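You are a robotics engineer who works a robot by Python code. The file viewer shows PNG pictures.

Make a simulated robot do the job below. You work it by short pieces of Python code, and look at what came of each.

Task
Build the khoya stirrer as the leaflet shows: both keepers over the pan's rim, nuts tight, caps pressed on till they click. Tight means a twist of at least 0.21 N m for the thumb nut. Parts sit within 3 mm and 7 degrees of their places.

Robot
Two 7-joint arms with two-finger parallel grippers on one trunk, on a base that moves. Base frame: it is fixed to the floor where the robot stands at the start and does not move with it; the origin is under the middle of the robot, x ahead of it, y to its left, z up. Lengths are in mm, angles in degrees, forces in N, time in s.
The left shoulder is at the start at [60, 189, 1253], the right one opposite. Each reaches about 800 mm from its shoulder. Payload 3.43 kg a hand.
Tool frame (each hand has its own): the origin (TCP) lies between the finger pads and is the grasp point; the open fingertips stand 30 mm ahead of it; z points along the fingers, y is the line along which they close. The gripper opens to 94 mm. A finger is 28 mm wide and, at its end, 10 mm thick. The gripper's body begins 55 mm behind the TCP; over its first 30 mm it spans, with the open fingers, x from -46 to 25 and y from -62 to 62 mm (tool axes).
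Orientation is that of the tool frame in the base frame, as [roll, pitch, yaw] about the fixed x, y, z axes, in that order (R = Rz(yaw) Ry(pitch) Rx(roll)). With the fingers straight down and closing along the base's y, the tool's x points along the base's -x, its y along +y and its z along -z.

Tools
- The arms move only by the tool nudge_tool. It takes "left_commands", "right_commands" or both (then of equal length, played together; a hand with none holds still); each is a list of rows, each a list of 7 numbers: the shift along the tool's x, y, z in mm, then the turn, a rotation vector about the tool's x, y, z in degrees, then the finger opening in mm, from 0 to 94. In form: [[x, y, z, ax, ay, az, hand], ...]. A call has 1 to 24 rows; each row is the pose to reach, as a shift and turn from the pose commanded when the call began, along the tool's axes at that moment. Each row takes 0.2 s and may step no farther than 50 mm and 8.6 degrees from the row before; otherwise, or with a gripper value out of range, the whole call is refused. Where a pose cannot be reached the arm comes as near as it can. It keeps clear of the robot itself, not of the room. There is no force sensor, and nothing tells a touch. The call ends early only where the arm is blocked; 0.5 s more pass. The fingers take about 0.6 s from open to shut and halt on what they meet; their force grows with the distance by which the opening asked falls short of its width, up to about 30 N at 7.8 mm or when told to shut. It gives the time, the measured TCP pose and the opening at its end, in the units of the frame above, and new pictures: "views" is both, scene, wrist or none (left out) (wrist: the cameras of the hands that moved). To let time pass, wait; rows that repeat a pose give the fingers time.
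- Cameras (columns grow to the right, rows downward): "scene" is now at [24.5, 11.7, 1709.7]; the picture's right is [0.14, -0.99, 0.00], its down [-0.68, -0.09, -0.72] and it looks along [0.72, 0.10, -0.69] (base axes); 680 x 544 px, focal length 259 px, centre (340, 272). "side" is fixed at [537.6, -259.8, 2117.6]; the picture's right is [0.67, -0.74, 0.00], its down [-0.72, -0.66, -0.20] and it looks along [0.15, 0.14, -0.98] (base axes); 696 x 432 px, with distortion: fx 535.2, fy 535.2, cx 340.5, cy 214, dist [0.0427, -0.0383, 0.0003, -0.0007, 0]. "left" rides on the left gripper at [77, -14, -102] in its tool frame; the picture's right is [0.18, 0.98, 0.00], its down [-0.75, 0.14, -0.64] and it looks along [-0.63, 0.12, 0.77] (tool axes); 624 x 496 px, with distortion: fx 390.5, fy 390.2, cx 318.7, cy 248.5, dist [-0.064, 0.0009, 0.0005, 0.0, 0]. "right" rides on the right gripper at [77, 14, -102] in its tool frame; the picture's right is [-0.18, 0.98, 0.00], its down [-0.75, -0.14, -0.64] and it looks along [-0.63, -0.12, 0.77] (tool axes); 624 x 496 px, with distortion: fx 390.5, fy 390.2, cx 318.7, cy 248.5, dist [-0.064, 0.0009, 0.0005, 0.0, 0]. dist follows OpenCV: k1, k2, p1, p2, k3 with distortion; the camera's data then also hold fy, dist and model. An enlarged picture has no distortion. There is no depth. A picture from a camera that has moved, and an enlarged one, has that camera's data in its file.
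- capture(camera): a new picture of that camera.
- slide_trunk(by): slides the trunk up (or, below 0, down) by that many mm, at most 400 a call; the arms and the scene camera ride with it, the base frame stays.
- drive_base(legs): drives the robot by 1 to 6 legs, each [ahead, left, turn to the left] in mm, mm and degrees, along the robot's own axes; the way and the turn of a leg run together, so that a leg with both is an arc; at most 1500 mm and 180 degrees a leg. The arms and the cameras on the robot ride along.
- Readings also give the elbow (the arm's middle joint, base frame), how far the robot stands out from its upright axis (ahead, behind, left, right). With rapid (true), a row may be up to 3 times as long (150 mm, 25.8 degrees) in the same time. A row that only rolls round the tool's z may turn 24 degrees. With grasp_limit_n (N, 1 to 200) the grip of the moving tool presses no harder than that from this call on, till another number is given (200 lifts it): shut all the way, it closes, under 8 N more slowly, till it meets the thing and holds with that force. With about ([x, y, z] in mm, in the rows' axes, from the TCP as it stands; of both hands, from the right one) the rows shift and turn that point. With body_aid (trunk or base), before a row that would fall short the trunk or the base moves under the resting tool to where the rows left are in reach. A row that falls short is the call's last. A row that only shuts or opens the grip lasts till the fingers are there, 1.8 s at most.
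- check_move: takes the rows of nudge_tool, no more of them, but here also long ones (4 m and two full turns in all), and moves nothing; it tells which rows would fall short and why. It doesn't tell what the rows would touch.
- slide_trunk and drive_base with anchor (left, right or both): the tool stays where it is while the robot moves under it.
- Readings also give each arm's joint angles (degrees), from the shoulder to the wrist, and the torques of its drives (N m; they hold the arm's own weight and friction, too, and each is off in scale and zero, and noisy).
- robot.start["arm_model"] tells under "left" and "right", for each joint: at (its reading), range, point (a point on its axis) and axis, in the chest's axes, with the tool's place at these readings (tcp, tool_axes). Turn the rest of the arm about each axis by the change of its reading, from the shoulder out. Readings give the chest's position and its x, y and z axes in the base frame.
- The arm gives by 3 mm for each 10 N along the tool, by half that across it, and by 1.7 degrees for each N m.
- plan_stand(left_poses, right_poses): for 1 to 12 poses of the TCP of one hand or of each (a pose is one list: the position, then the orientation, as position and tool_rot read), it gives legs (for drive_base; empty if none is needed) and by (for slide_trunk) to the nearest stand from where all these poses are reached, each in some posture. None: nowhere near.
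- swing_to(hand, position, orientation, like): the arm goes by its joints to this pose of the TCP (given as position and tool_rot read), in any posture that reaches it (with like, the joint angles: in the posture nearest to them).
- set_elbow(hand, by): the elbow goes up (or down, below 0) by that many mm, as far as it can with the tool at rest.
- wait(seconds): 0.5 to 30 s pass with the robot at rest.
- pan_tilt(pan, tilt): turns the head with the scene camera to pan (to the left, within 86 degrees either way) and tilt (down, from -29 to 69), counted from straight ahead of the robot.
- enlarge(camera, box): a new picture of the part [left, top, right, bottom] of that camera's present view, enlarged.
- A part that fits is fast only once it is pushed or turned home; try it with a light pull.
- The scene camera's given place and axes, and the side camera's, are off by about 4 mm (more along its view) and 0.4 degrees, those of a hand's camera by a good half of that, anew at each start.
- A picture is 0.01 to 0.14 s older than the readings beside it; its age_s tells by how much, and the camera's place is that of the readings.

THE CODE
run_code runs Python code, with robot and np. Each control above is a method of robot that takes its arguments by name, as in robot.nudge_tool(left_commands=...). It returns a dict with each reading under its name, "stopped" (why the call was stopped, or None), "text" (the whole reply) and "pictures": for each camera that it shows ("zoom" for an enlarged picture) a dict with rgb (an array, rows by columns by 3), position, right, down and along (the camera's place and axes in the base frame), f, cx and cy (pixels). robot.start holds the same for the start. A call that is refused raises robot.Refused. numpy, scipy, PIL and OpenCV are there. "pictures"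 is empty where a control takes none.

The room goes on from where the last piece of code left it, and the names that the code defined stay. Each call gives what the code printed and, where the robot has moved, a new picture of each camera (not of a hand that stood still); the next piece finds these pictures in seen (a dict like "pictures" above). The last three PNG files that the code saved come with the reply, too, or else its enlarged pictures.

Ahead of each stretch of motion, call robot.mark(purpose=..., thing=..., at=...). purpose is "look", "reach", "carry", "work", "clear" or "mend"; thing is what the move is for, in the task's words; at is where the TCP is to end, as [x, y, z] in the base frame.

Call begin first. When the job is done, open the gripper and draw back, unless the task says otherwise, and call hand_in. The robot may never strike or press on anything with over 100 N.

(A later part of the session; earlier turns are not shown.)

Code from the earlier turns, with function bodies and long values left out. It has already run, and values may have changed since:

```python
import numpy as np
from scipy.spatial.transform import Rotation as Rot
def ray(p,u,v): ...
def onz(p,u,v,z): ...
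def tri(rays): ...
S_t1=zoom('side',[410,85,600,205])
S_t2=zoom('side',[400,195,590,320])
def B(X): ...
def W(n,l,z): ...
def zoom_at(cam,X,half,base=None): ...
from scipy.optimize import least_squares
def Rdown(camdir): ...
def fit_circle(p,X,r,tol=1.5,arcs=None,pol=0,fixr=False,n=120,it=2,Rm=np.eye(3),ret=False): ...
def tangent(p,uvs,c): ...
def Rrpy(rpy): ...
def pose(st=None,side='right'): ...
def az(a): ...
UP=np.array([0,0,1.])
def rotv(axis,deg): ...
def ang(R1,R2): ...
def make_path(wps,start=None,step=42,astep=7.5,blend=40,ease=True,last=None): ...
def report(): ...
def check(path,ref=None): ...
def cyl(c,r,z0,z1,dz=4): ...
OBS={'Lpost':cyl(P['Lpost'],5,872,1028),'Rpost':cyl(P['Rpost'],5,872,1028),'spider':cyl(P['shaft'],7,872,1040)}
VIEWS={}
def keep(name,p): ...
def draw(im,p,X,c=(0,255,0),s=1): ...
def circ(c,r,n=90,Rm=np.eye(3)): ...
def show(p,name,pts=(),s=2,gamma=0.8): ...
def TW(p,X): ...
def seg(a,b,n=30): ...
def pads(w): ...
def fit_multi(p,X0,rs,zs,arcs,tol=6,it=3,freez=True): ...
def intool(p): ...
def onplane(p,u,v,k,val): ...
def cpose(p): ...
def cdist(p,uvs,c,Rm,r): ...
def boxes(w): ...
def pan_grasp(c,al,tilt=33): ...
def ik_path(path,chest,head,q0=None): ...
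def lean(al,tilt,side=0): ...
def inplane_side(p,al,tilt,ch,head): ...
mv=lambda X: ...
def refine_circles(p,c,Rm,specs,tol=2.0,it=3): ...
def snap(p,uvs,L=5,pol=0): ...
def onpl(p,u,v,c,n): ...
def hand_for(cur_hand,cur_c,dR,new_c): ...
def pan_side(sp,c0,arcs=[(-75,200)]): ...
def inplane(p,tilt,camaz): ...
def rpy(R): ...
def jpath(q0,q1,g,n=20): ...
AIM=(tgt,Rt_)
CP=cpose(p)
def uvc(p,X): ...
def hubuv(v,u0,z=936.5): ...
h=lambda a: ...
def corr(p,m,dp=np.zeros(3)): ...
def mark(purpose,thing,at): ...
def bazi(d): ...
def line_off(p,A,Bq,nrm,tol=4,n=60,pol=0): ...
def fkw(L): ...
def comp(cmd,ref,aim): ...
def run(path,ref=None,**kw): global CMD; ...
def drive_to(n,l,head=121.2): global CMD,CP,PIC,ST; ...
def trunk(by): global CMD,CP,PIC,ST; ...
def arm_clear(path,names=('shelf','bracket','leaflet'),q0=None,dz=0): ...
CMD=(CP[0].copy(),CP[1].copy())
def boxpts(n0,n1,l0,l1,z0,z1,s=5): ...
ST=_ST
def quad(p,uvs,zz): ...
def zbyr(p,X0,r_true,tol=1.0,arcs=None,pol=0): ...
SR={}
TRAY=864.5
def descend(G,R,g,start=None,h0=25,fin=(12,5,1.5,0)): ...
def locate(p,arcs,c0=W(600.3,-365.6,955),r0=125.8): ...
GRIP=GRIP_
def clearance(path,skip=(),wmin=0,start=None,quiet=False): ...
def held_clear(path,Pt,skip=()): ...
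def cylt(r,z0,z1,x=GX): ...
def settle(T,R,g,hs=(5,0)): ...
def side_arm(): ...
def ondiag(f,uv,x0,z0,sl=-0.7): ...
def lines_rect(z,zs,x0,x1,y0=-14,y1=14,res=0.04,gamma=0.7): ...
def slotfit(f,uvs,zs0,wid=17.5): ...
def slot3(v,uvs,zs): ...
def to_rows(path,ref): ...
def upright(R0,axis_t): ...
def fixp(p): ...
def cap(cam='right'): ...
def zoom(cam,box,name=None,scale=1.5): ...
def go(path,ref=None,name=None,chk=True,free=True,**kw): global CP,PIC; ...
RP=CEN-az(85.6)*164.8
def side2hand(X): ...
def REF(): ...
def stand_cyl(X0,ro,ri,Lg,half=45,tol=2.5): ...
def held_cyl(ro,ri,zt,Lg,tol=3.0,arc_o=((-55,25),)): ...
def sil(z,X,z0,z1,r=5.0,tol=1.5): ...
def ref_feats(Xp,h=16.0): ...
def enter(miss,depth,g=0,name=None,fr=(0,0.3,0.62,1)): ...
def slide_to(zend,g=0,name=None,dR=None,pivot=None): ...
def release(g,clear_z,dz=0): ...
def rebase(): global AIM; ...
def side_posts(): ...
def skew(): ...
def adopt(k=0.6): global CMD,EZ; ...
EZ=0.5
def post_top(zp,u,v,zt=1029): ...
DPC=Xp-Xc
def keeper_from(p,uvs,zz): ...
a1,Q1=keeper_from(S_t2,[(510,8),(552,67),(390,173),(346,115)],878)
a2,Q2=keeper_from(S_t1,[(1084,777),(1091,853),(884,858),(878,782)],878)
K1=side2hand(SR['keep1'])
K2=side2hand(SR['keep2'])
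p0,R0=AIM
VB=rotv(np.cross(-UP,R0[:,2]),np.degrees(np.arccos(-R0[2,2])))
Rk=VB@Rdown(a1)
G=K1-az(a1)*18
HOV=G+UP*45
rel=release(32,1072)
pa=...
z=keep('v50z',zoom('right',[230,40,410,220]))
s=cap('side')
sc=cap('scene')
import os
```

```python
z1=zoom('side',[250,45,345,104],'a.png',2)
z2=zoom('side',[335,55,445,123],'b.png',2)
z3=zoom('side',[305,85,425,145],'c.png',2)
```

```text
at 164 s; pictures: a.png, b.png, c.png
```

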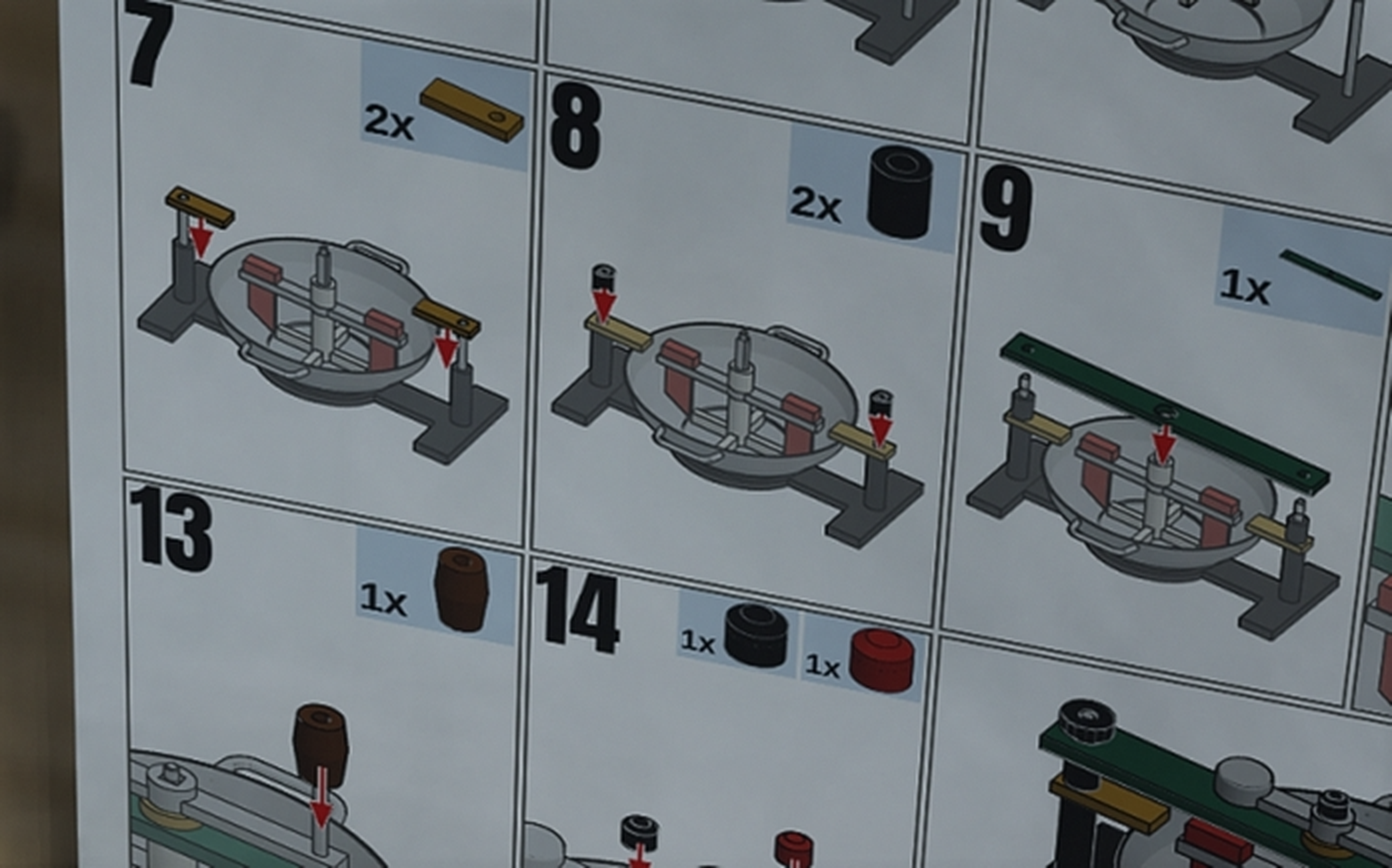

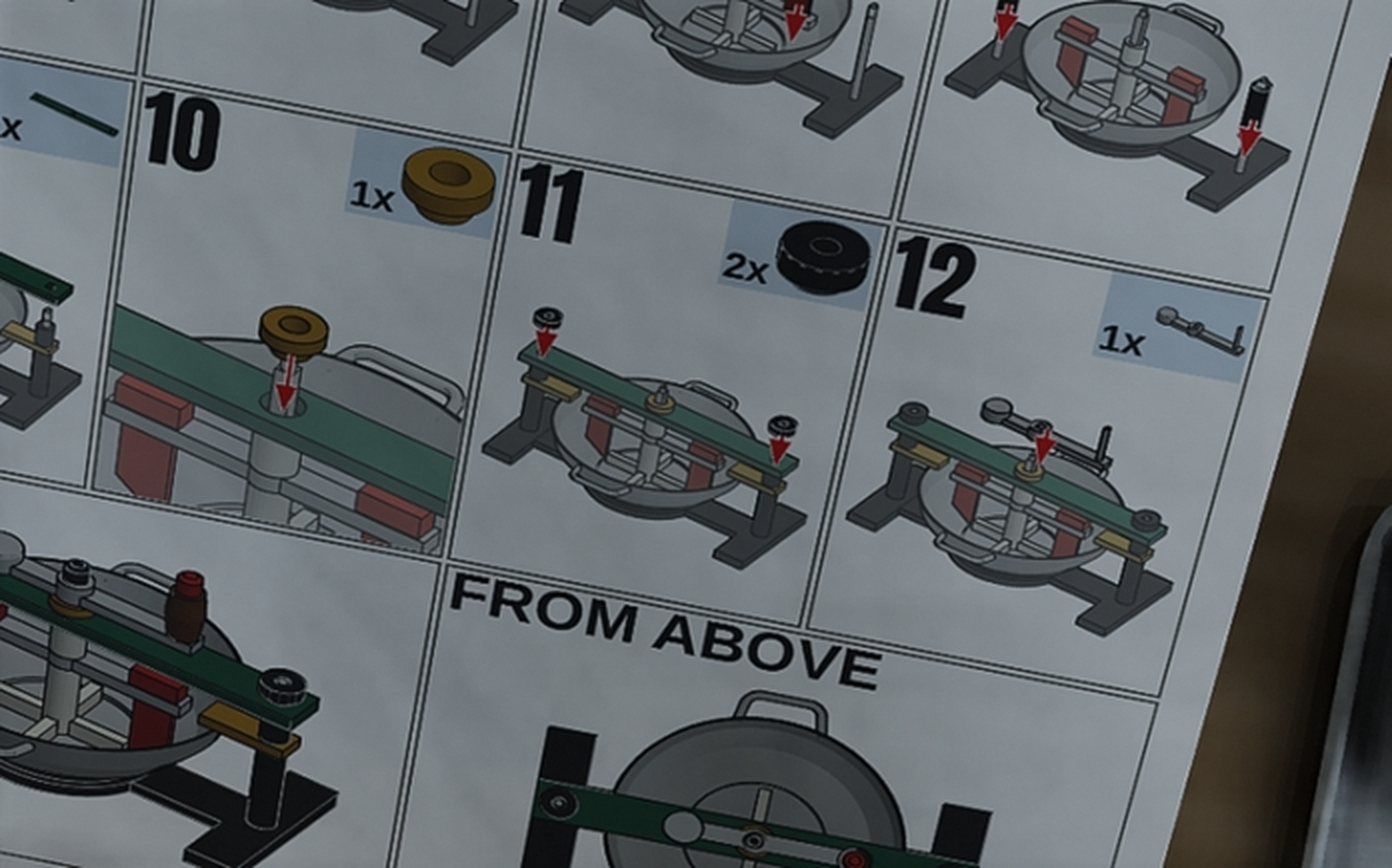

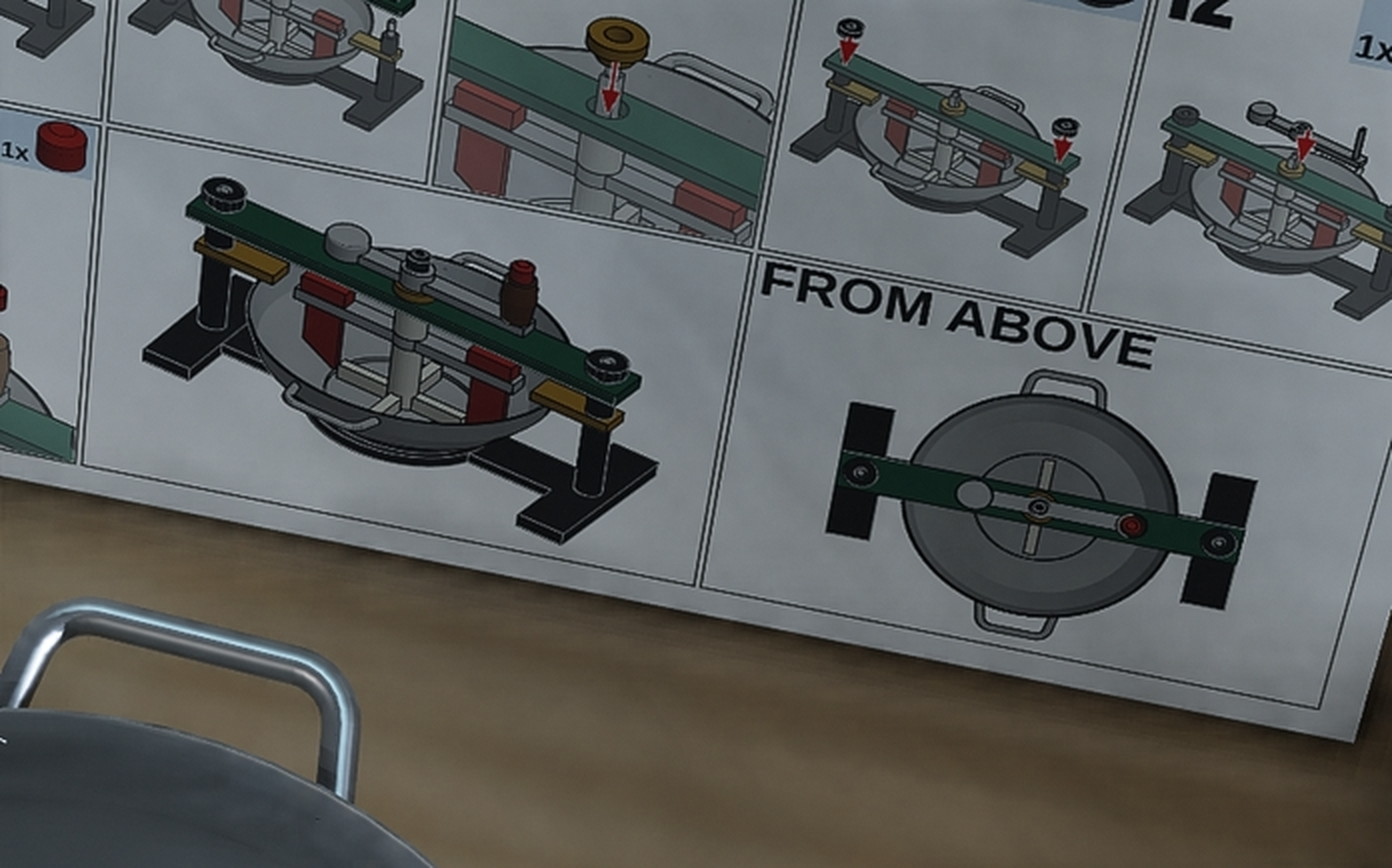

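```python
z=VIEWS['v50z']
for zt in (872,873,874):
    Q=quad(z,[(356,230),(688,165),(797,897),(535,938)],zt); 
    Xh,r,e=fit_circle(z,onz(z,*h((556,374)),zt),5.6,0.8,it=3)
    print(zt,'w',np.linalg.norm(Q[0]-Q[1]).round(2),np.linalg.norm(Q[2]-Q[3]).round(2),'L',np.linalg.norm((Q[0]+Q[1]-Q[2]-Q[3])/2).round(2),'az',bazi((Q[0]+Q[1]-Q[2]-Q[3])/2).round(1),'hole',B(Xh),round(r,2),round(e,3))
    for k,uv in ((0,(368,193)),(1,(682,131))):
        Y,_=tri([ray(z,*h(uv)),(Q[k],UP)]); print('   thick',round(zt-Y[2],2))
print(z['position'][2]-873)
```

```text
Traceback (most recent call last):
  File "code108", line 5, in <module>
    print(zt,'w',np.linalg.norm(Q[0]-Q[1]).round(2),np.linalg.norm(Q[2]-Q[3]).round(2),'L',np.linalg.norm((Q[0]+Q[1]-Q[2]-Q[3])/2).round(2),'az',bazi((Q[0]+Q[1]-Q[2]-Q[3])/2).round(1),'hole',B(Xh),round(r,2),round(e,3))
                                                                                                                                                 ^^^^^^^^^^^^^^^^^^^^^^^^^^^^^^^^^^^
AttributeError: 'float' object has no attribute 'round'
at 164 s; pictures: none, as the robot has not moved
```

```python
for zt in (872,873,874):
    Q=quad(z,[(356,230),(688,165),(797,897),(535,938)],zt); 
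    Xh,r,e=fit_circle(z,onz(z,*h((556,374)),zt),5.6,0.8,it=3)
    print(zt,'w',np.linalg.norm(Q[0]-Q[1]).round(2),np.linalg.norm(Q[2]-Q[3]).round(2),'L',np.linalg.norm((Q[0]+Q[1]-Q[2]-Q[3])/2).round(2),'az',round(bazi((Q[0]+Q[1]-Q[2]-Q[3])/2),1),'hole',B(Xh),round(r,2),round(e,3))
    for k,uv in ((0,(368,193)),(1,(682,131))):
        Y,_=tri([ray(z,*h(uv)),(Q[k],UP)]); print('   thick',round(zt-Y[2],2))
print(z['position'][2]-873)
```

```text
872 w 26.18 25.93 L 67.57 az -46.3 hole [ 660.61 -734.73  872.  ] 5.75 0.025
   thick 9.84
   thick 9.63
873 w 26.03 25.78 L 67.17 az -46.3 hole [ 660.79 -735.05  873.  ] 5.72 0.025
   thick 9.78
   thick 9.58
874 w 25.87 25.63 L 66.78 az -46.3 hole [ 660.96 -735.36  874.  ] 5.68 0.025
   thick 9.72
   thick 9.52
169.8037535407891
at 164 s; pictures: none, as the robot has not moved
```

```python
K1=W(660.8,-735.05,873.3); a1=313.7
G=K1-az(a1)*18.5; G[2]=895.6
R1=CMD[1]
print(B(G),B(CP[0]),bazi(R1[:,0]),np.degrees(Rot.from_matrix((VB@Rdown(a1)).T@R1).as_rotvec()),np.degrees(skew()))
pick=descend(G,R1,42,h0=25)+[(G,R1,0)]
RPm=W(584.5,-526.5,1029)
RR=VB@Rdown(265.6)
T=RPm-az(265.6)*18.5; T[2]=1029+32+22
carry=make_path([(G+UP*45,R1,0),(W(625,-640,1085),VB@Rdown(290),0),(T,RR,0)],start=(G,R1,0),blend=50)
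clearance(pick); clearance(carry,wmin=26,start=(G,R1,26))
KP=np.array([[x,y,zz] for x in np.arange(-35.5,33,4) for y in (-13,0,13) for zz in (22,32)])
held_clear(carry,KP)
arm_clear(pick+carry)
for p,R,g in carry: print(B(p),round(bazi(R[:,0]),1))
```

```text
[ 648.02 -721.68  895.6 ] [ 648.66 -723.62  941.34] -45.858106499217484 [-0.    0.   -0.44] [-0.03 -0.01  0.  ]
hand {'capR': (24.1, 'f2b', 4), 'peg2': (13.9, 'f1b', 2)}
hand {'Rpost': (24.4, 'f1', 8), 'peg2': (21.6, 'f1b', 0)}
held {'Rpost': (22.0, 9), 'peg1': (23.2, 1)}
arm {'shelf': (80, 8), 'bracket': (140, 8), 'leaflet': (196, 5)} ik err 0.0 q end [ 58.  33.  14. 133.  33.  -0. -87.] j6 -10.0 -0.0 j7 -149.0 -87.0
[ 648.02 -721.68  917.18] -45.9
[ 644.92 -710.68  954.51] -49.1
[ 640.2  -693.95  989.62] -54.1
[ 634.81 -674.81 1023.45] -59.7
[ 629.04 -654.43 1056.42] -65.5
[ 620.43 -624.73 1078.56] -72.4
[ 609.88 -588.95 1084.23] -79.4
[ 598.73 -551.32 1083.66] -86.4
[ 590.38 -523.1  1083.23] -91.6
[ 585.92 -508.05 1083.  ] -94.4
at 164 s; pictures: none, as the robot has not moved
```

```python
ch0=np.array(ST['chest position']); hd=ST['robot x, y, heading'][2]
def j6at(X,camaz,dn=0,dl=0,dz=0):
    ch=ch0+W(dn,dl,dz)-W(0,0,0)
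    pa=make_path([(X,VB@Rdown(camaz),0)],start=(CP[0]+ch-ch0,CP[1],0))
    o=ik_path(pa,ch,hd,None); return o[-1][0].round(),round(o[-1][1],1)
for zz in (1083,1060,1030,987): print('R SA',zz,j6at(np.r_[T[:2],zz],265.6))
for zz in (1083,1060,1030,987): print('R SB',zz,j6at(np.r_[T[:2],zz],265.6,11,-184))
for zz in (960,910): print('short2 SB',zz,j6at(W(569,-956,zz),180,11,-184))
for zz in (945,896): print('K2 SB',zz,j6at(W(712,-920,zz),282,11,-184))
for zz in (945,896): print('nut1 SB',zz,j6at(W(512,-937,zz),180,11,-184))
for zz in (945,896): print('crank SB',zz,j6at(W(518,-783,zz),180,11,-184))
```

```text
R SA 1083 (array([ 58.,  27.,  25., 126.,  -3.,   2., -51.]), np.float64(0.0))
R SA 1060 (array([ 58.,  34.,  22., 127.,   2.,  -3., -56.]), np.float64(0.0))
R SA 1030 (array([ 58.,  40.,  23., 124.,   1.,  -7., -54.]), np.float64(0.0))
R SA 987 (array([ 58.,  48.,  25., 118.,   0., -11., -54.]), np.float64(0.0))
R SB 1083 (array([ 33.,  41.,  14., 103.,  -0.,  22., -28.]), np.float64(0.0))
R SB 1060 (array([ 33.,  46.,  12., 104.,  -0.,  19., -28.]), np.float64(0.0))
R SB 1030 (array([ 33.,  50.,  13., 101.,  -0.,  16., -28.]), np.float64(0.0))
R SB 987 (array([ 33.,  57.,  15.,  96.,  -0.,  12., -28.]), np.float64(0.0))
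short2 SB 960 (array([123.,  52.,  30., 118.,   0., -19., -33.]), np.float64(0.0))
short2 SB 910 (array([123.,  62.,  30., 109.,   0., -22., -33.]), np.float64(0.0))
K2 SB 945 (array([ 105.,   58.,   24.,   95.,   -1.,    4., -116.]), np.float64(0.0))
K2 SB 896 (array([ 105.,   75.,    8.,   97.,   11.,   -0., -128.]), np.float64(0.0))
nut1 SB 945 (array([128.,  55.,  37., 121.,   0., -32., -38.]), np.float64(0.0))
nut1 SB 896 (array([128.,  65.,  37., 112.,   0., -33., -38.]), np.float64(0.0))
crank SB 945 (array([ 71.,  55.,  39., 122.,   0., -37.,  19.]), np.float64(0.0))
crank SB 896 (array([ 71.,  65.,  39., 113.,   0., -38.,  19.]), np.float64(0.0))
at 164 s; pictures: none, as the robot has not moved
```

```python
R1=VB@Rdown(a1)
pick=descend(G,R1,42,h0=25)+[(G,R1,0)]
run(pick,ref=REF(),views='none',quiet=True); print(ST['right_grip_width'],ST['stopped'],B(pose()[0]))
assert 21<ST['right_grip_width']<27.5
mark('carry','keeper',np.r_[T[:2],987])
carry=make_path([(G+UP*45,R1,0),(W(625,-640,1085),VB@Rdown(290),0),(T,RR,0)],start=(G,R1,0),blend=50)
go(carry,ref=AIM,name='v51')
z=keep('v51z',zoom_at('right',CP[0]+CP[1]@np.array([10,0,32]),105,PIC)); show(z,'a.png',[RPm[None]],2)
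```

```text
25.7 None [ 648.16 -721.17  894.5 ]
t 168.3 at [ 585.35 -508.35 1083.46] off aim [-0.57 -0.29  0.46] e [-5.49 -3.22  0.82] tcp-cmd [-6.11 -2.85  0.6 ] rot [-0.38  0.07 -0.05] w 25.7 
 q [58.0, 33.3, 13.7, 133.0, 30.8, 0.2, -84.7] tq [0.31, -9.38, -5.99, -1.47, -0.13, 0.08, -0.07]
at 168 s; pictures: scene, right, side, a.png
```

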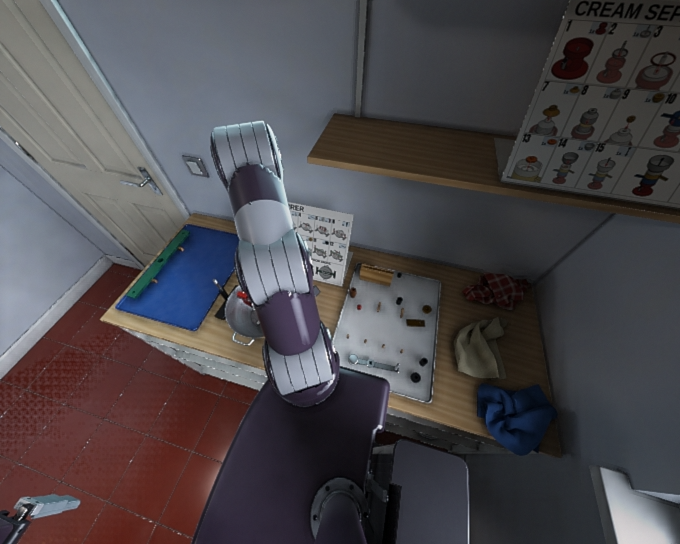

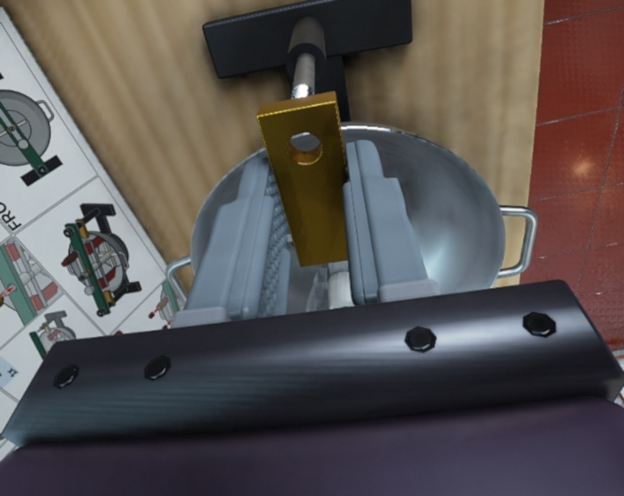

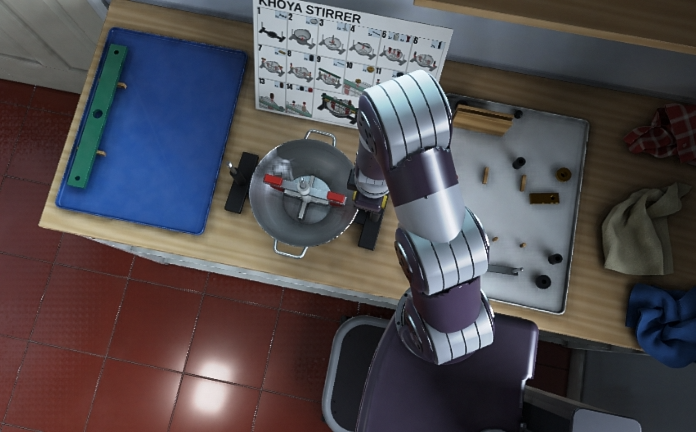

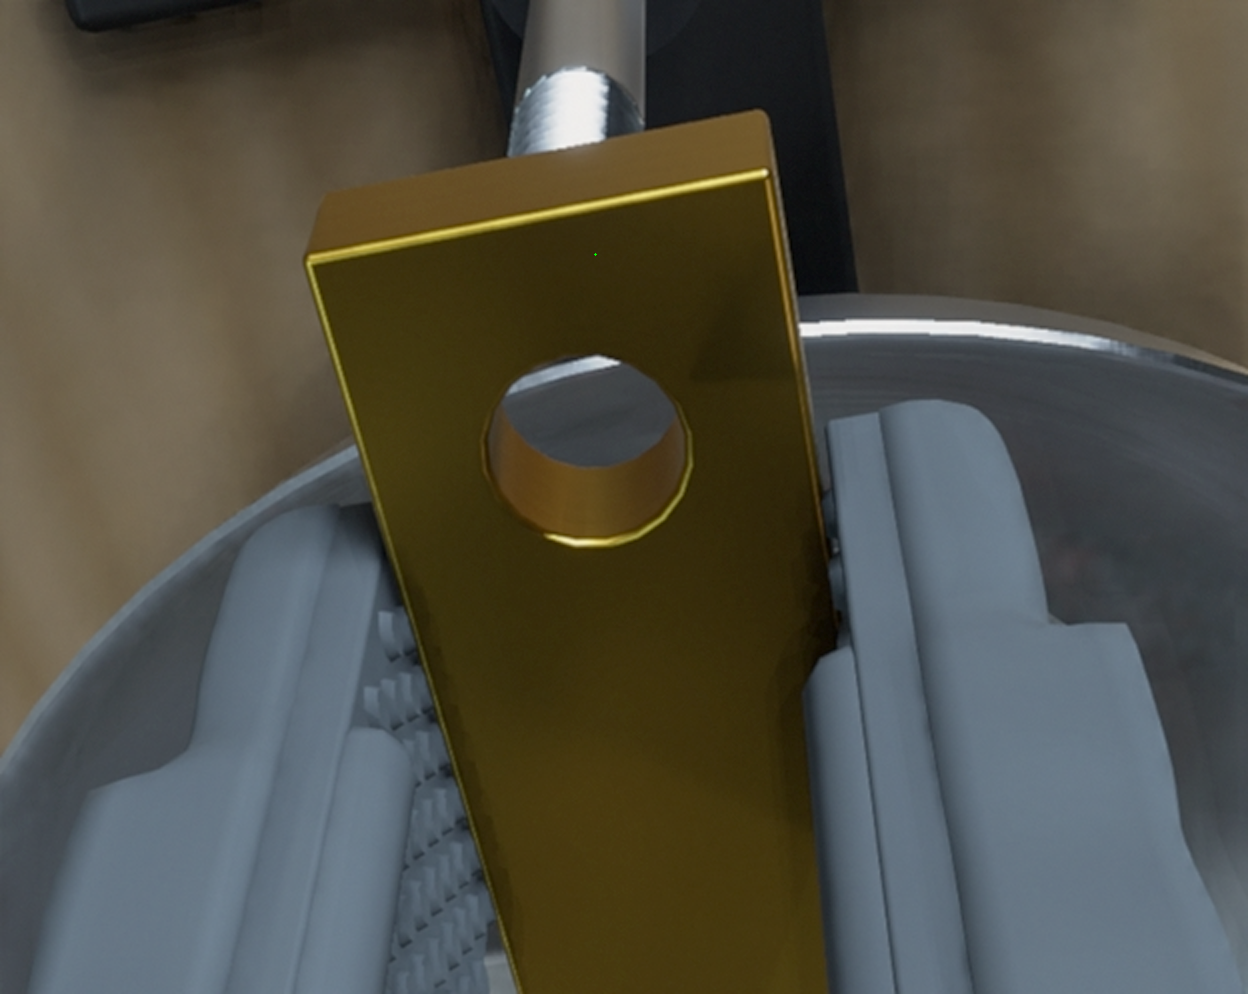

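```python
z=VIEWS['v51z']; f=intool(z); c,R=CP
def keeper_fit(zs,x0,zt=21.5):
    """edge fit of the top face; zs pictures; returns pose in tool frame"""
    pass
for zt in (20.5,21.5,22.5):
    a=onplane(f,*h((304,258)),2,zt); b=onplane(f,*h((773,170)),2,zt)
    Xh,r,e=fit_circle(z,c+R@onplane(f,*h((588,450)),2,zt),5.7,0.7,it=3,Rm=R)
    print(zt,a,b,round(np.linalg.norm(a-b),2),'hole',R.T@(Xh-c),round(r,2),round(e,3))
    for P_,uv in ((a,(327,193)),(b,(766,109))):
        Y,_=tri([ray(f,*h(uv)),(P_,np.array([0,0,1.]))]); print('   bottom',Y)
zb=keep('v51b',zoom_at('right',c+R@np.array([-25,0,22]),80,PIC)); show(zb,'a.png',[],2)
Xc,e,e2,zp=ref_feats(RPm); print('collar',B(Xc),e,e2,'DPC',B(DPC)); show(zp,'b.png',[circ(Xc,5)],2)
```

```text
20.5 [ 33.35 -12.92  20.5 ] [33.32 12.93 20.5 ] 25.84 hole [19.21  0.05 20.5 ] 5.87 0.041
   bottom [ 33.33 -12.88  30.5 ]
   bottom [33.32 12.89 30.37]
21.5 [ 33.   -13.15  21.5 ] [32.97 12.91 21.5 ] 26.06 hole [18.75 -0.07 21.5 ] 5.92 0.04
   bottom [ 32.98 -13.11  31.58]
   bottom [32.97 12.87 31.45]
22.5 [ 32.66 -13.38  22.5 ] [32.63 12.88 22.5 ] 26.27 hole [18.57 -0.28 22.5 ] 5.83 0.041
   bottom [ 32.63 -13.35  32.66]
   bottom [32.63 12.85 32.53]
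collar [ 585.73 -528.39 1013.  ] 0.14271462571620397 0.13367043209684137 DPC [ 0.13 -0.02 16.  ]
at 168 s; pictures: a.png, b.png
```

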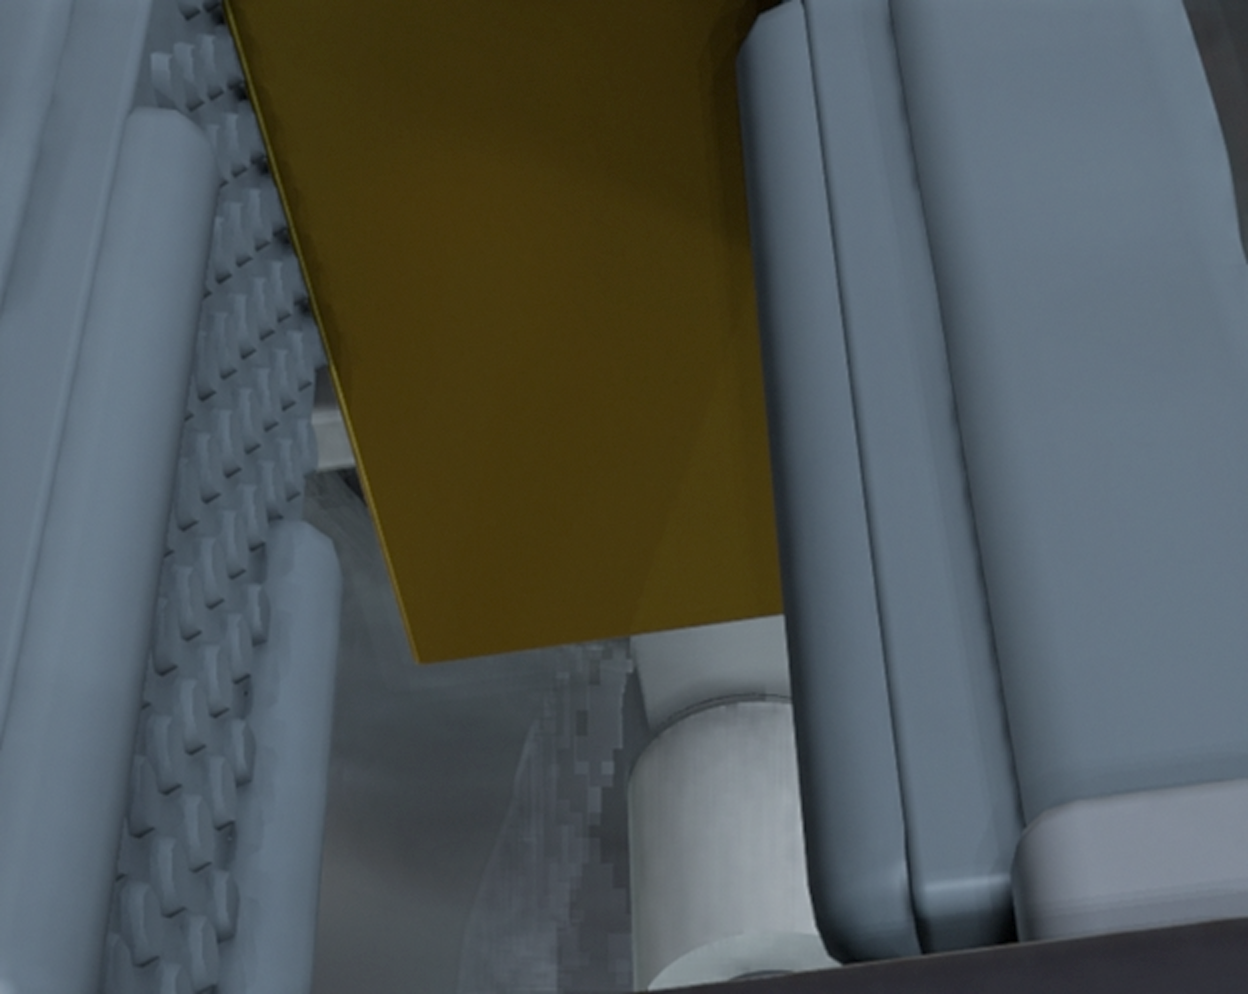

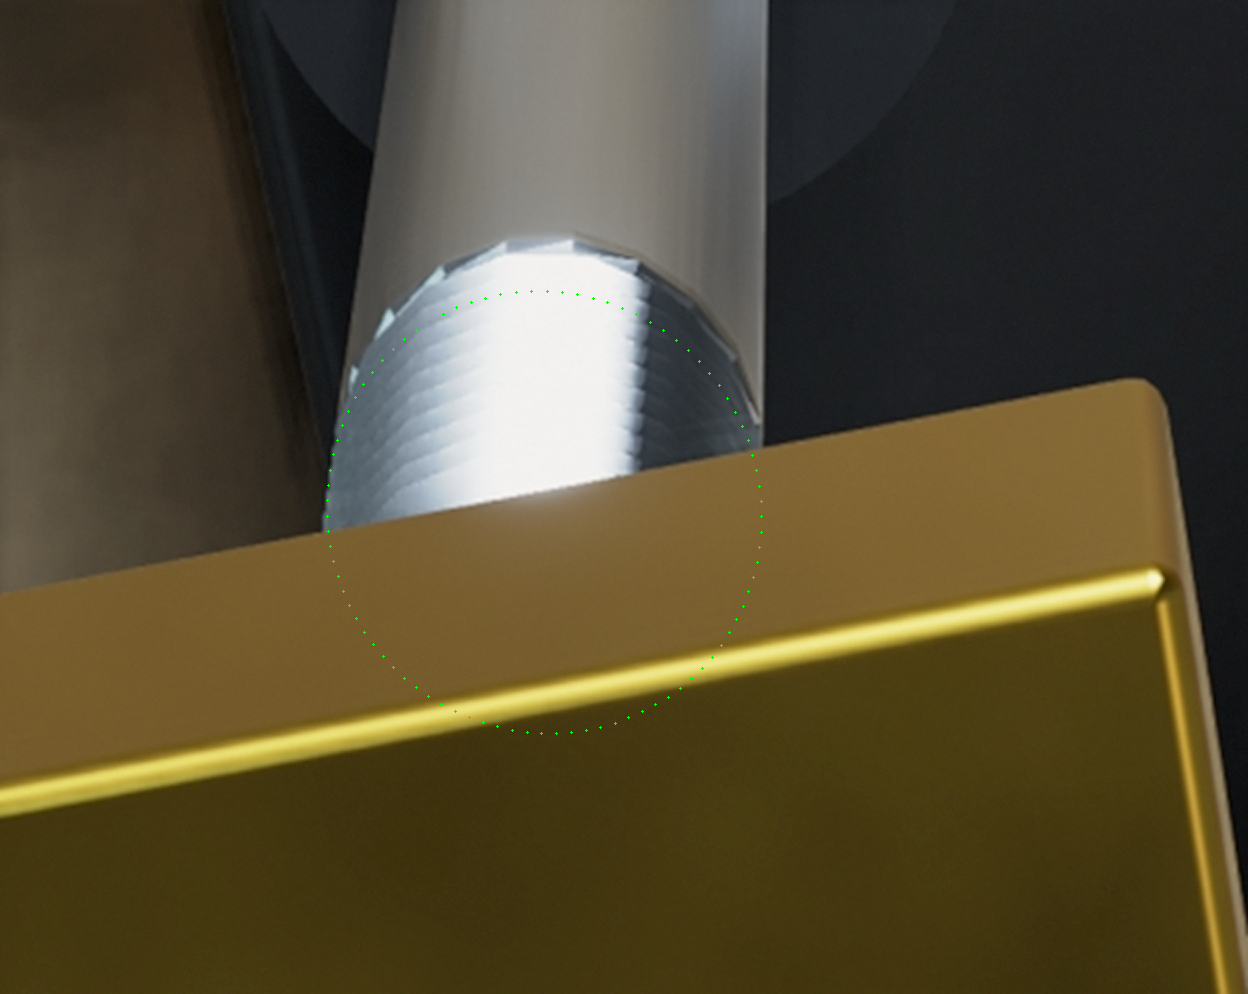

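```python
ca=bazi(CP[1][:,0])
e0=onz(zp,*h((545,233)),1013); X0=e0-az(ca)*5
Xc,r,e=fit_circle(zp,X0,5.0,0.35,arcs=[(ca-60,ca+60)],fixr=True,it=3)
s,o,sl,wd,e2=sil(zp,Xc,1013-26,1013-4); print(B(Xc),e,o,sl,wd,e2)
show(zp,'b.png',[circ(Xc,5)],2)
fb=intool(VIEWS['v51b']); print(onplane(fb,*h((418,663)),2,21.2),onplane(fb,*h((780,614)),2,21.2))
HT=np.array([18.9,0.0,31.2]); Xhb=c+R@HT; print('hole bottom',B(Xhb),'miss',B(Xc+s*(o+sl/2)-Xhb))
# spacer top ring as a second reference
zs=zoom_at('right',np.r_[Xc[:2],955.3],40,PIC); Xs,r,e=fit_circle(zs,np.r_[Xc[:2],955.3],11,1.5,arcs=[(ca-120,ca+120)],it=3); print('spacer top',B(Xs),r,e); show(zs,'a.png',[circ(Xs,r)],2,0.6)
```

```text
[ 585.12 -529.32 1013.  ] 0.03296981393945542 -0.24155779463756816 0.04555818113547355 9.843821627517503 0.05137898638777871
[-33.9  -13.18  21.2 ] [-33.98   6.9   21.2 ]
hole bottom [ 583.72 -527.22 1052.28] miss [  1.6   -2.18 -39.28]
spacer top [ 585.59 -528.16  955.3 ] 11.107838592953833 0.009665956002994136
at 168 s; pictures: b.png, a.png
```

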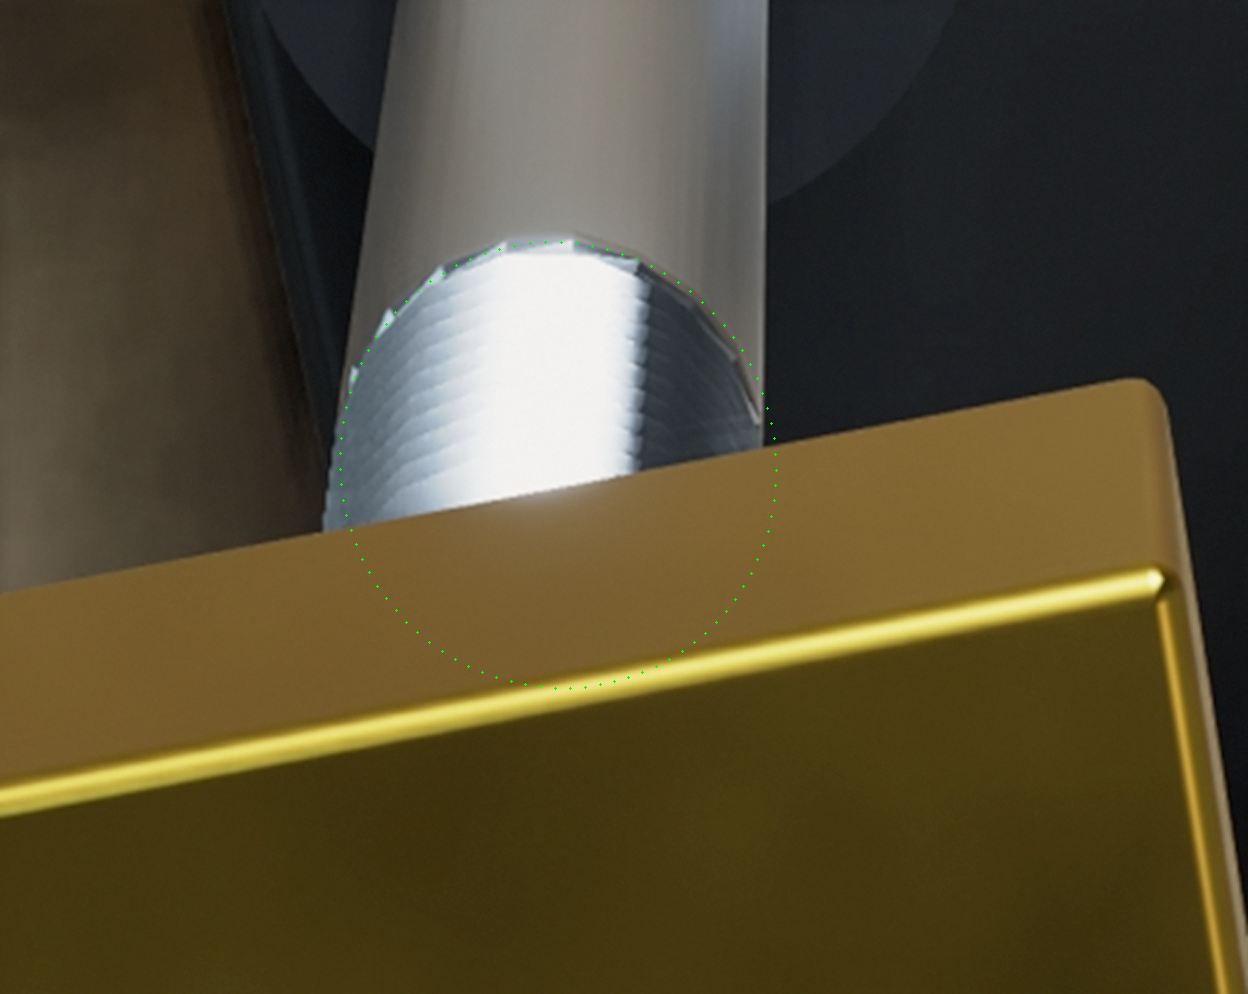

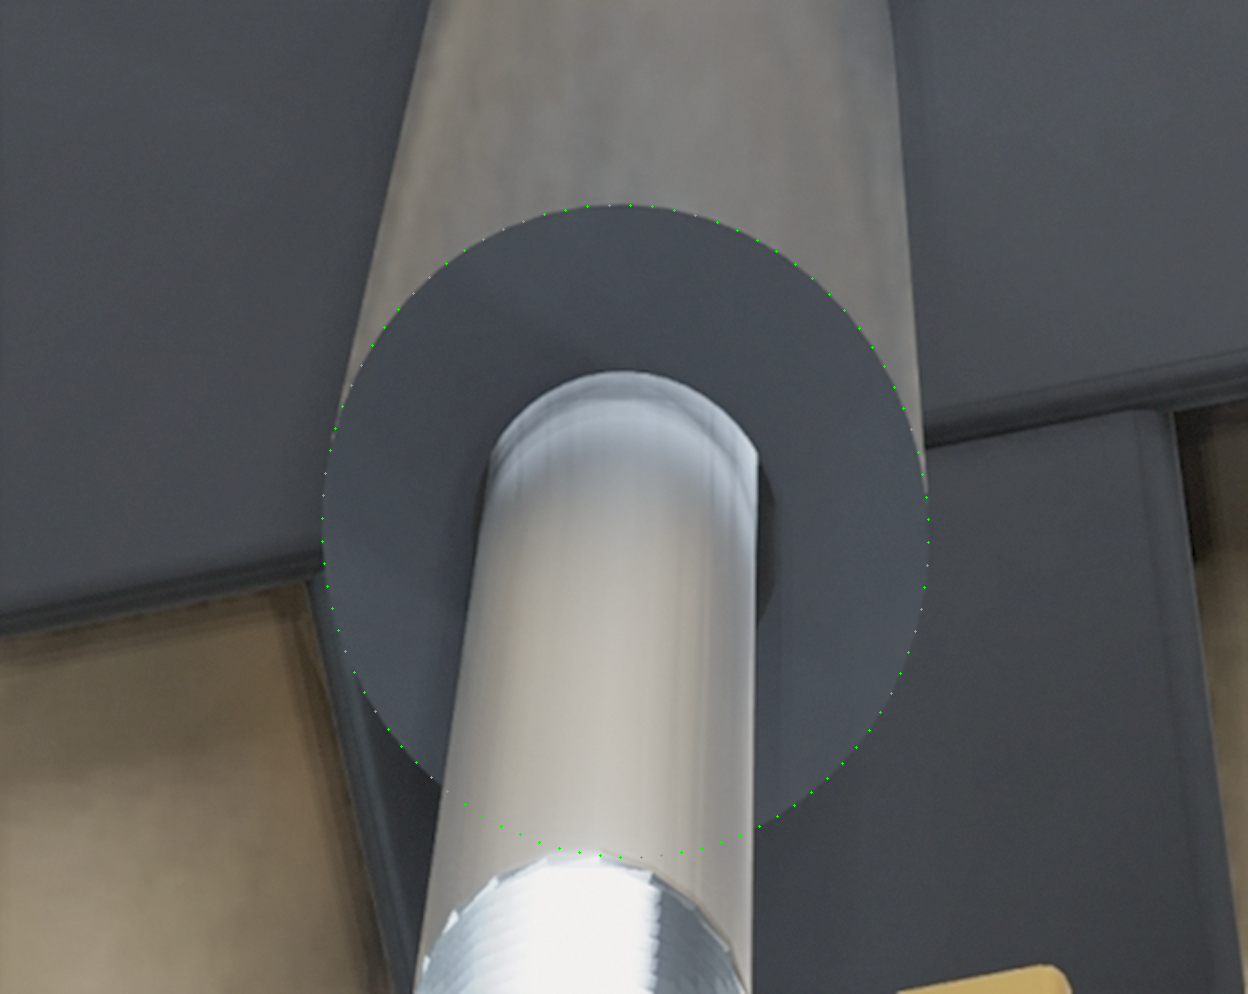

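```python
Xp=np.r_[(Xc+s*(o+sl/2))[:2],1029]
T2=CP[0]+np.r_[(Xp-Xhb)[:2],1029+3.2-Xhb[2]]
go([(T2+UP*8,CMD[1],0),(T2+UP*2,CMD[1],0),(T2,CMD[1],0)],ref=REF(),name='v52')
c,R=CP; Xhb=c+R@HT; print('hole bottom',B(Xhb))
z=keep('v52z',zoom_at('right',Xhb+UP*4,34,PIC)); show(z,'a.png',[circ(Xhb,5.7),circ(Xp,4)],2)
```

```text
t 169.3 at [ 587.66 -509.96 1063.42] off aim [0.71 0.57 0.05] e [-4.77 -2.65  0.92] tcp-cmd [-5.83 -3.56 -0.01] rot [-0.36  0.06 -0.06] w 25.7 
 q [58.6, 27.9, 30.1, 121.9, 30.4, 0.2, -84.9] tq [0.08, -8.94, -6.88, -0.94, -0.13, 0.06, -0.09]
hole bottom [ 586.06 -528.82 1032.25]
at 169 s; pictures: scene, right, side, a.png
```

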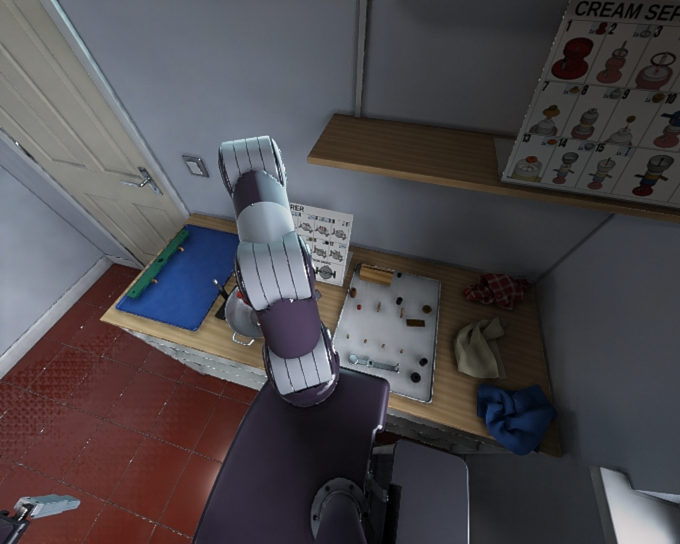

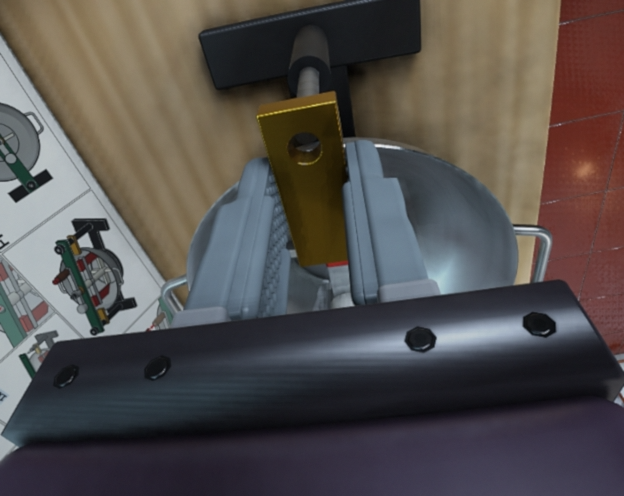

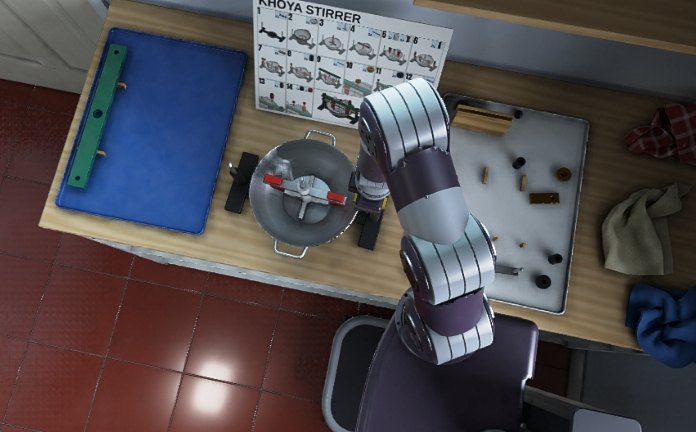

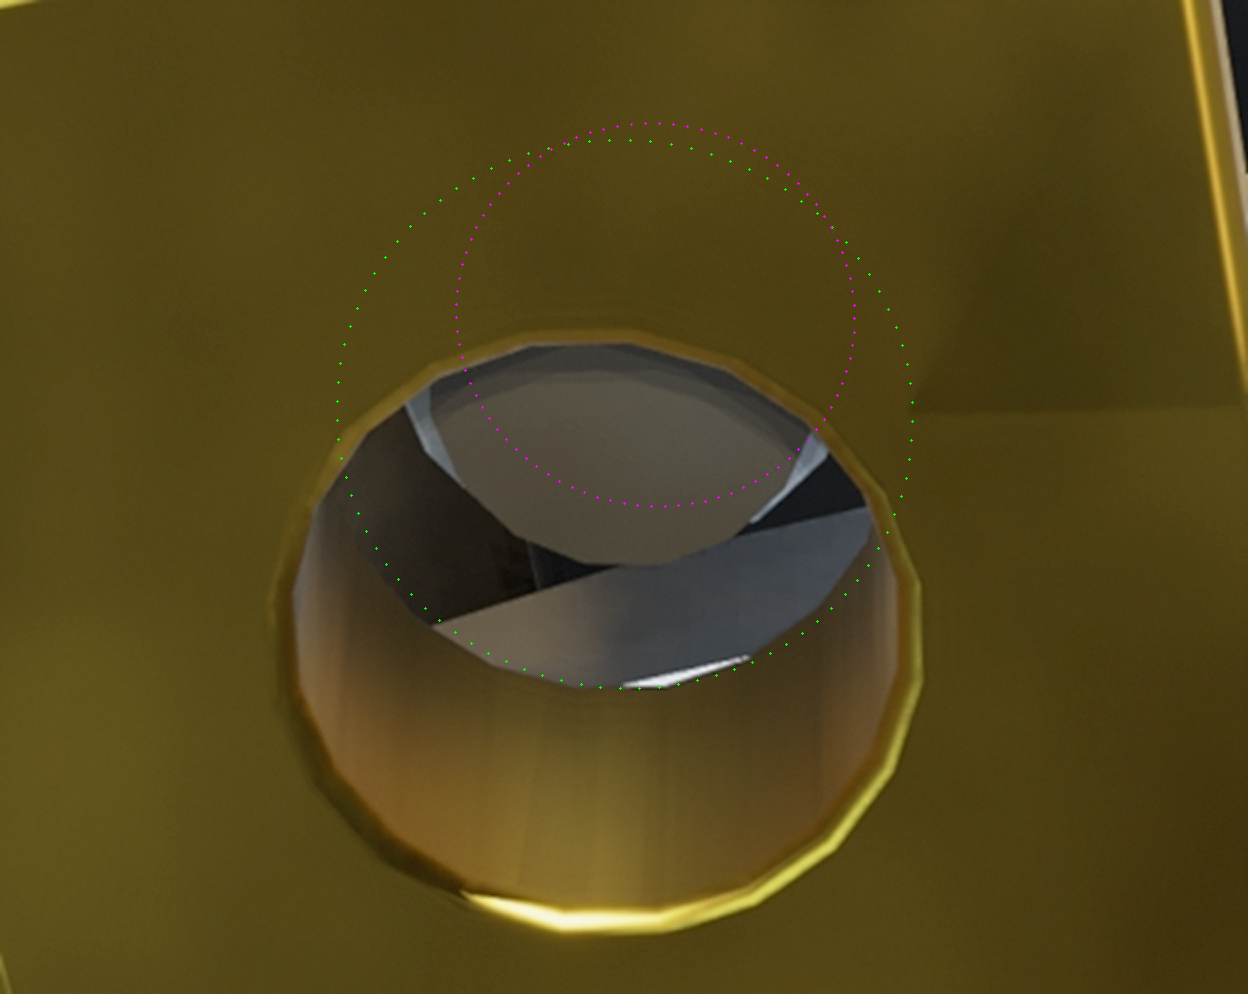

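```python
def fitpts(p,uvs,zz,r=None):
    Q=np.array([onz(p,*h(uv),zz) for uv in uvs]); m=Q.mean(0)
    fn=lambda v: np.hypot(Q[:,0]-v[0],Q[:,1]-v[1])-(r if r else v[2])
    best=None
    for d in ((3,0),(-3,0),(0,3),(0,-3)):
        s_=least_squares(fn,[m[0]+d[0],m[1]+d[1],r or 5])
        if best is None or s_.cost<best.cost: best=s_
    return np.r_[best.x[:2],zz],(r or best.x[2]),float(np.abs(best.fun).max())
uvs=[(430,405),(462,485),(520,535),(590,563),(660,565),(735,537),(790,470),(812,435)]
for rr in (None,4.0): X_,r_,e_=fitpts(z,uvs,1029,rr); print(B(X_),r_,e_,'miss',B(X_-Xhb))
Xp=X_
zs=zoom_at('right',np.r_[Xp[:2],957],40,PIC); Xs,r,e=fit_circle(zs,np.r_[Xp[:2],957.5],11,1.5,arcs=[(ca-110,ca+110)],it=3); print('spacer top',B(Xs),r,e,B(Xs-Xhb))
s,o,sl,wd,e2=sil(zs,Xp,965,985); print(o,sl,wd,e2); show(zs,'a.png',[circ(Xs,r)],2,0.6)
```

```text
[ 586.35 -528.22 1029.  ] 3.9320151347754453 0.08834434236173339 miss [ 0.29  0.6  -3.25]
[ 586.32 -528.31 1029.  ] 4.0 0.11566045280094484 miss [ 0.27  0.52 -3.25]
spacer top [ 586.31 -527.77  957.5 ] 11.0766071597988 0.010645361513995866 [  0.25   1.06 -74.75]
-0.07538297903204999 0.011872614371134087 9.939931397075567 0.004314431686283482
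at 169 s; pictures: a.png
```

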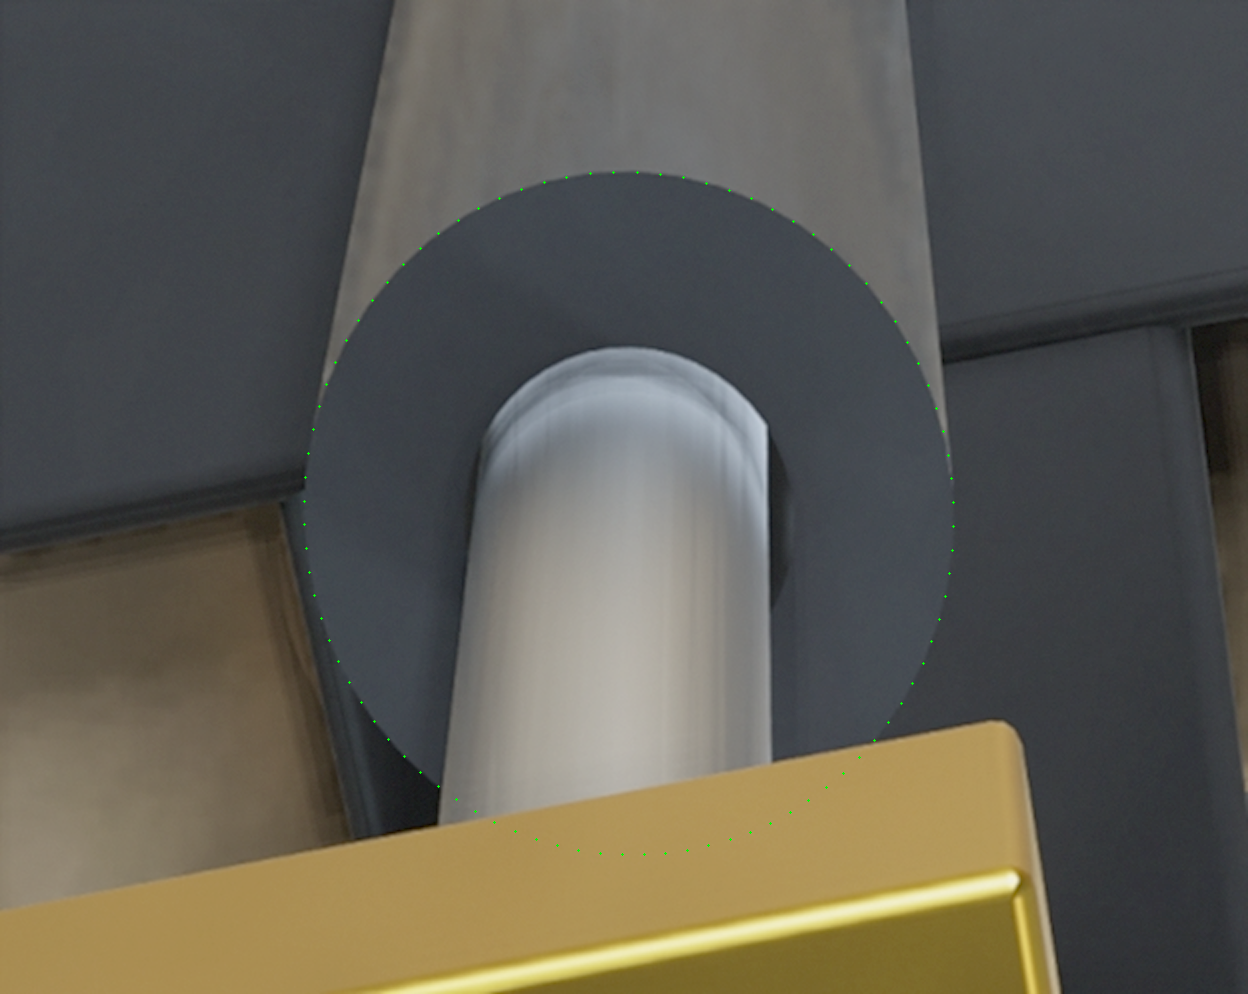

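```python
lag,dt=enter(Xp-Xhb,15,name='v53')
c,R=CP; Xhb=c+R@HT; print('hole bottom',B(Xhb))
z=keep('v53z',zoom_at('right',Xhb+UP*6,50,PIC)); show(z,'a.png',[circ(Xhb+UP*10,5.7)],2)
```

```text
t 170.5 at [ 586.92 -508.91 1047.7 ] off aim [-1.01  0.52 -0.73] e [-5.78 -2.12 -0.53] tcp-cmd [-5.14 -3.26 -0.11] rot [-0.37  0.1  -0.12] w 25.7 
 q [58.4, 26.0, 38.4, 115.4, 30.4, 0.2, -84.7] tq [-0.08, -9.49, -6.95, -1.45, -0.06, -0.03, -0.05]
lag -1.0 dtq [-0.55 -0.07 -0.51]
hole bottom [ 585.32 -527.8  1016.53]
at 170 s; pictures: scene, right, side, a.png
```

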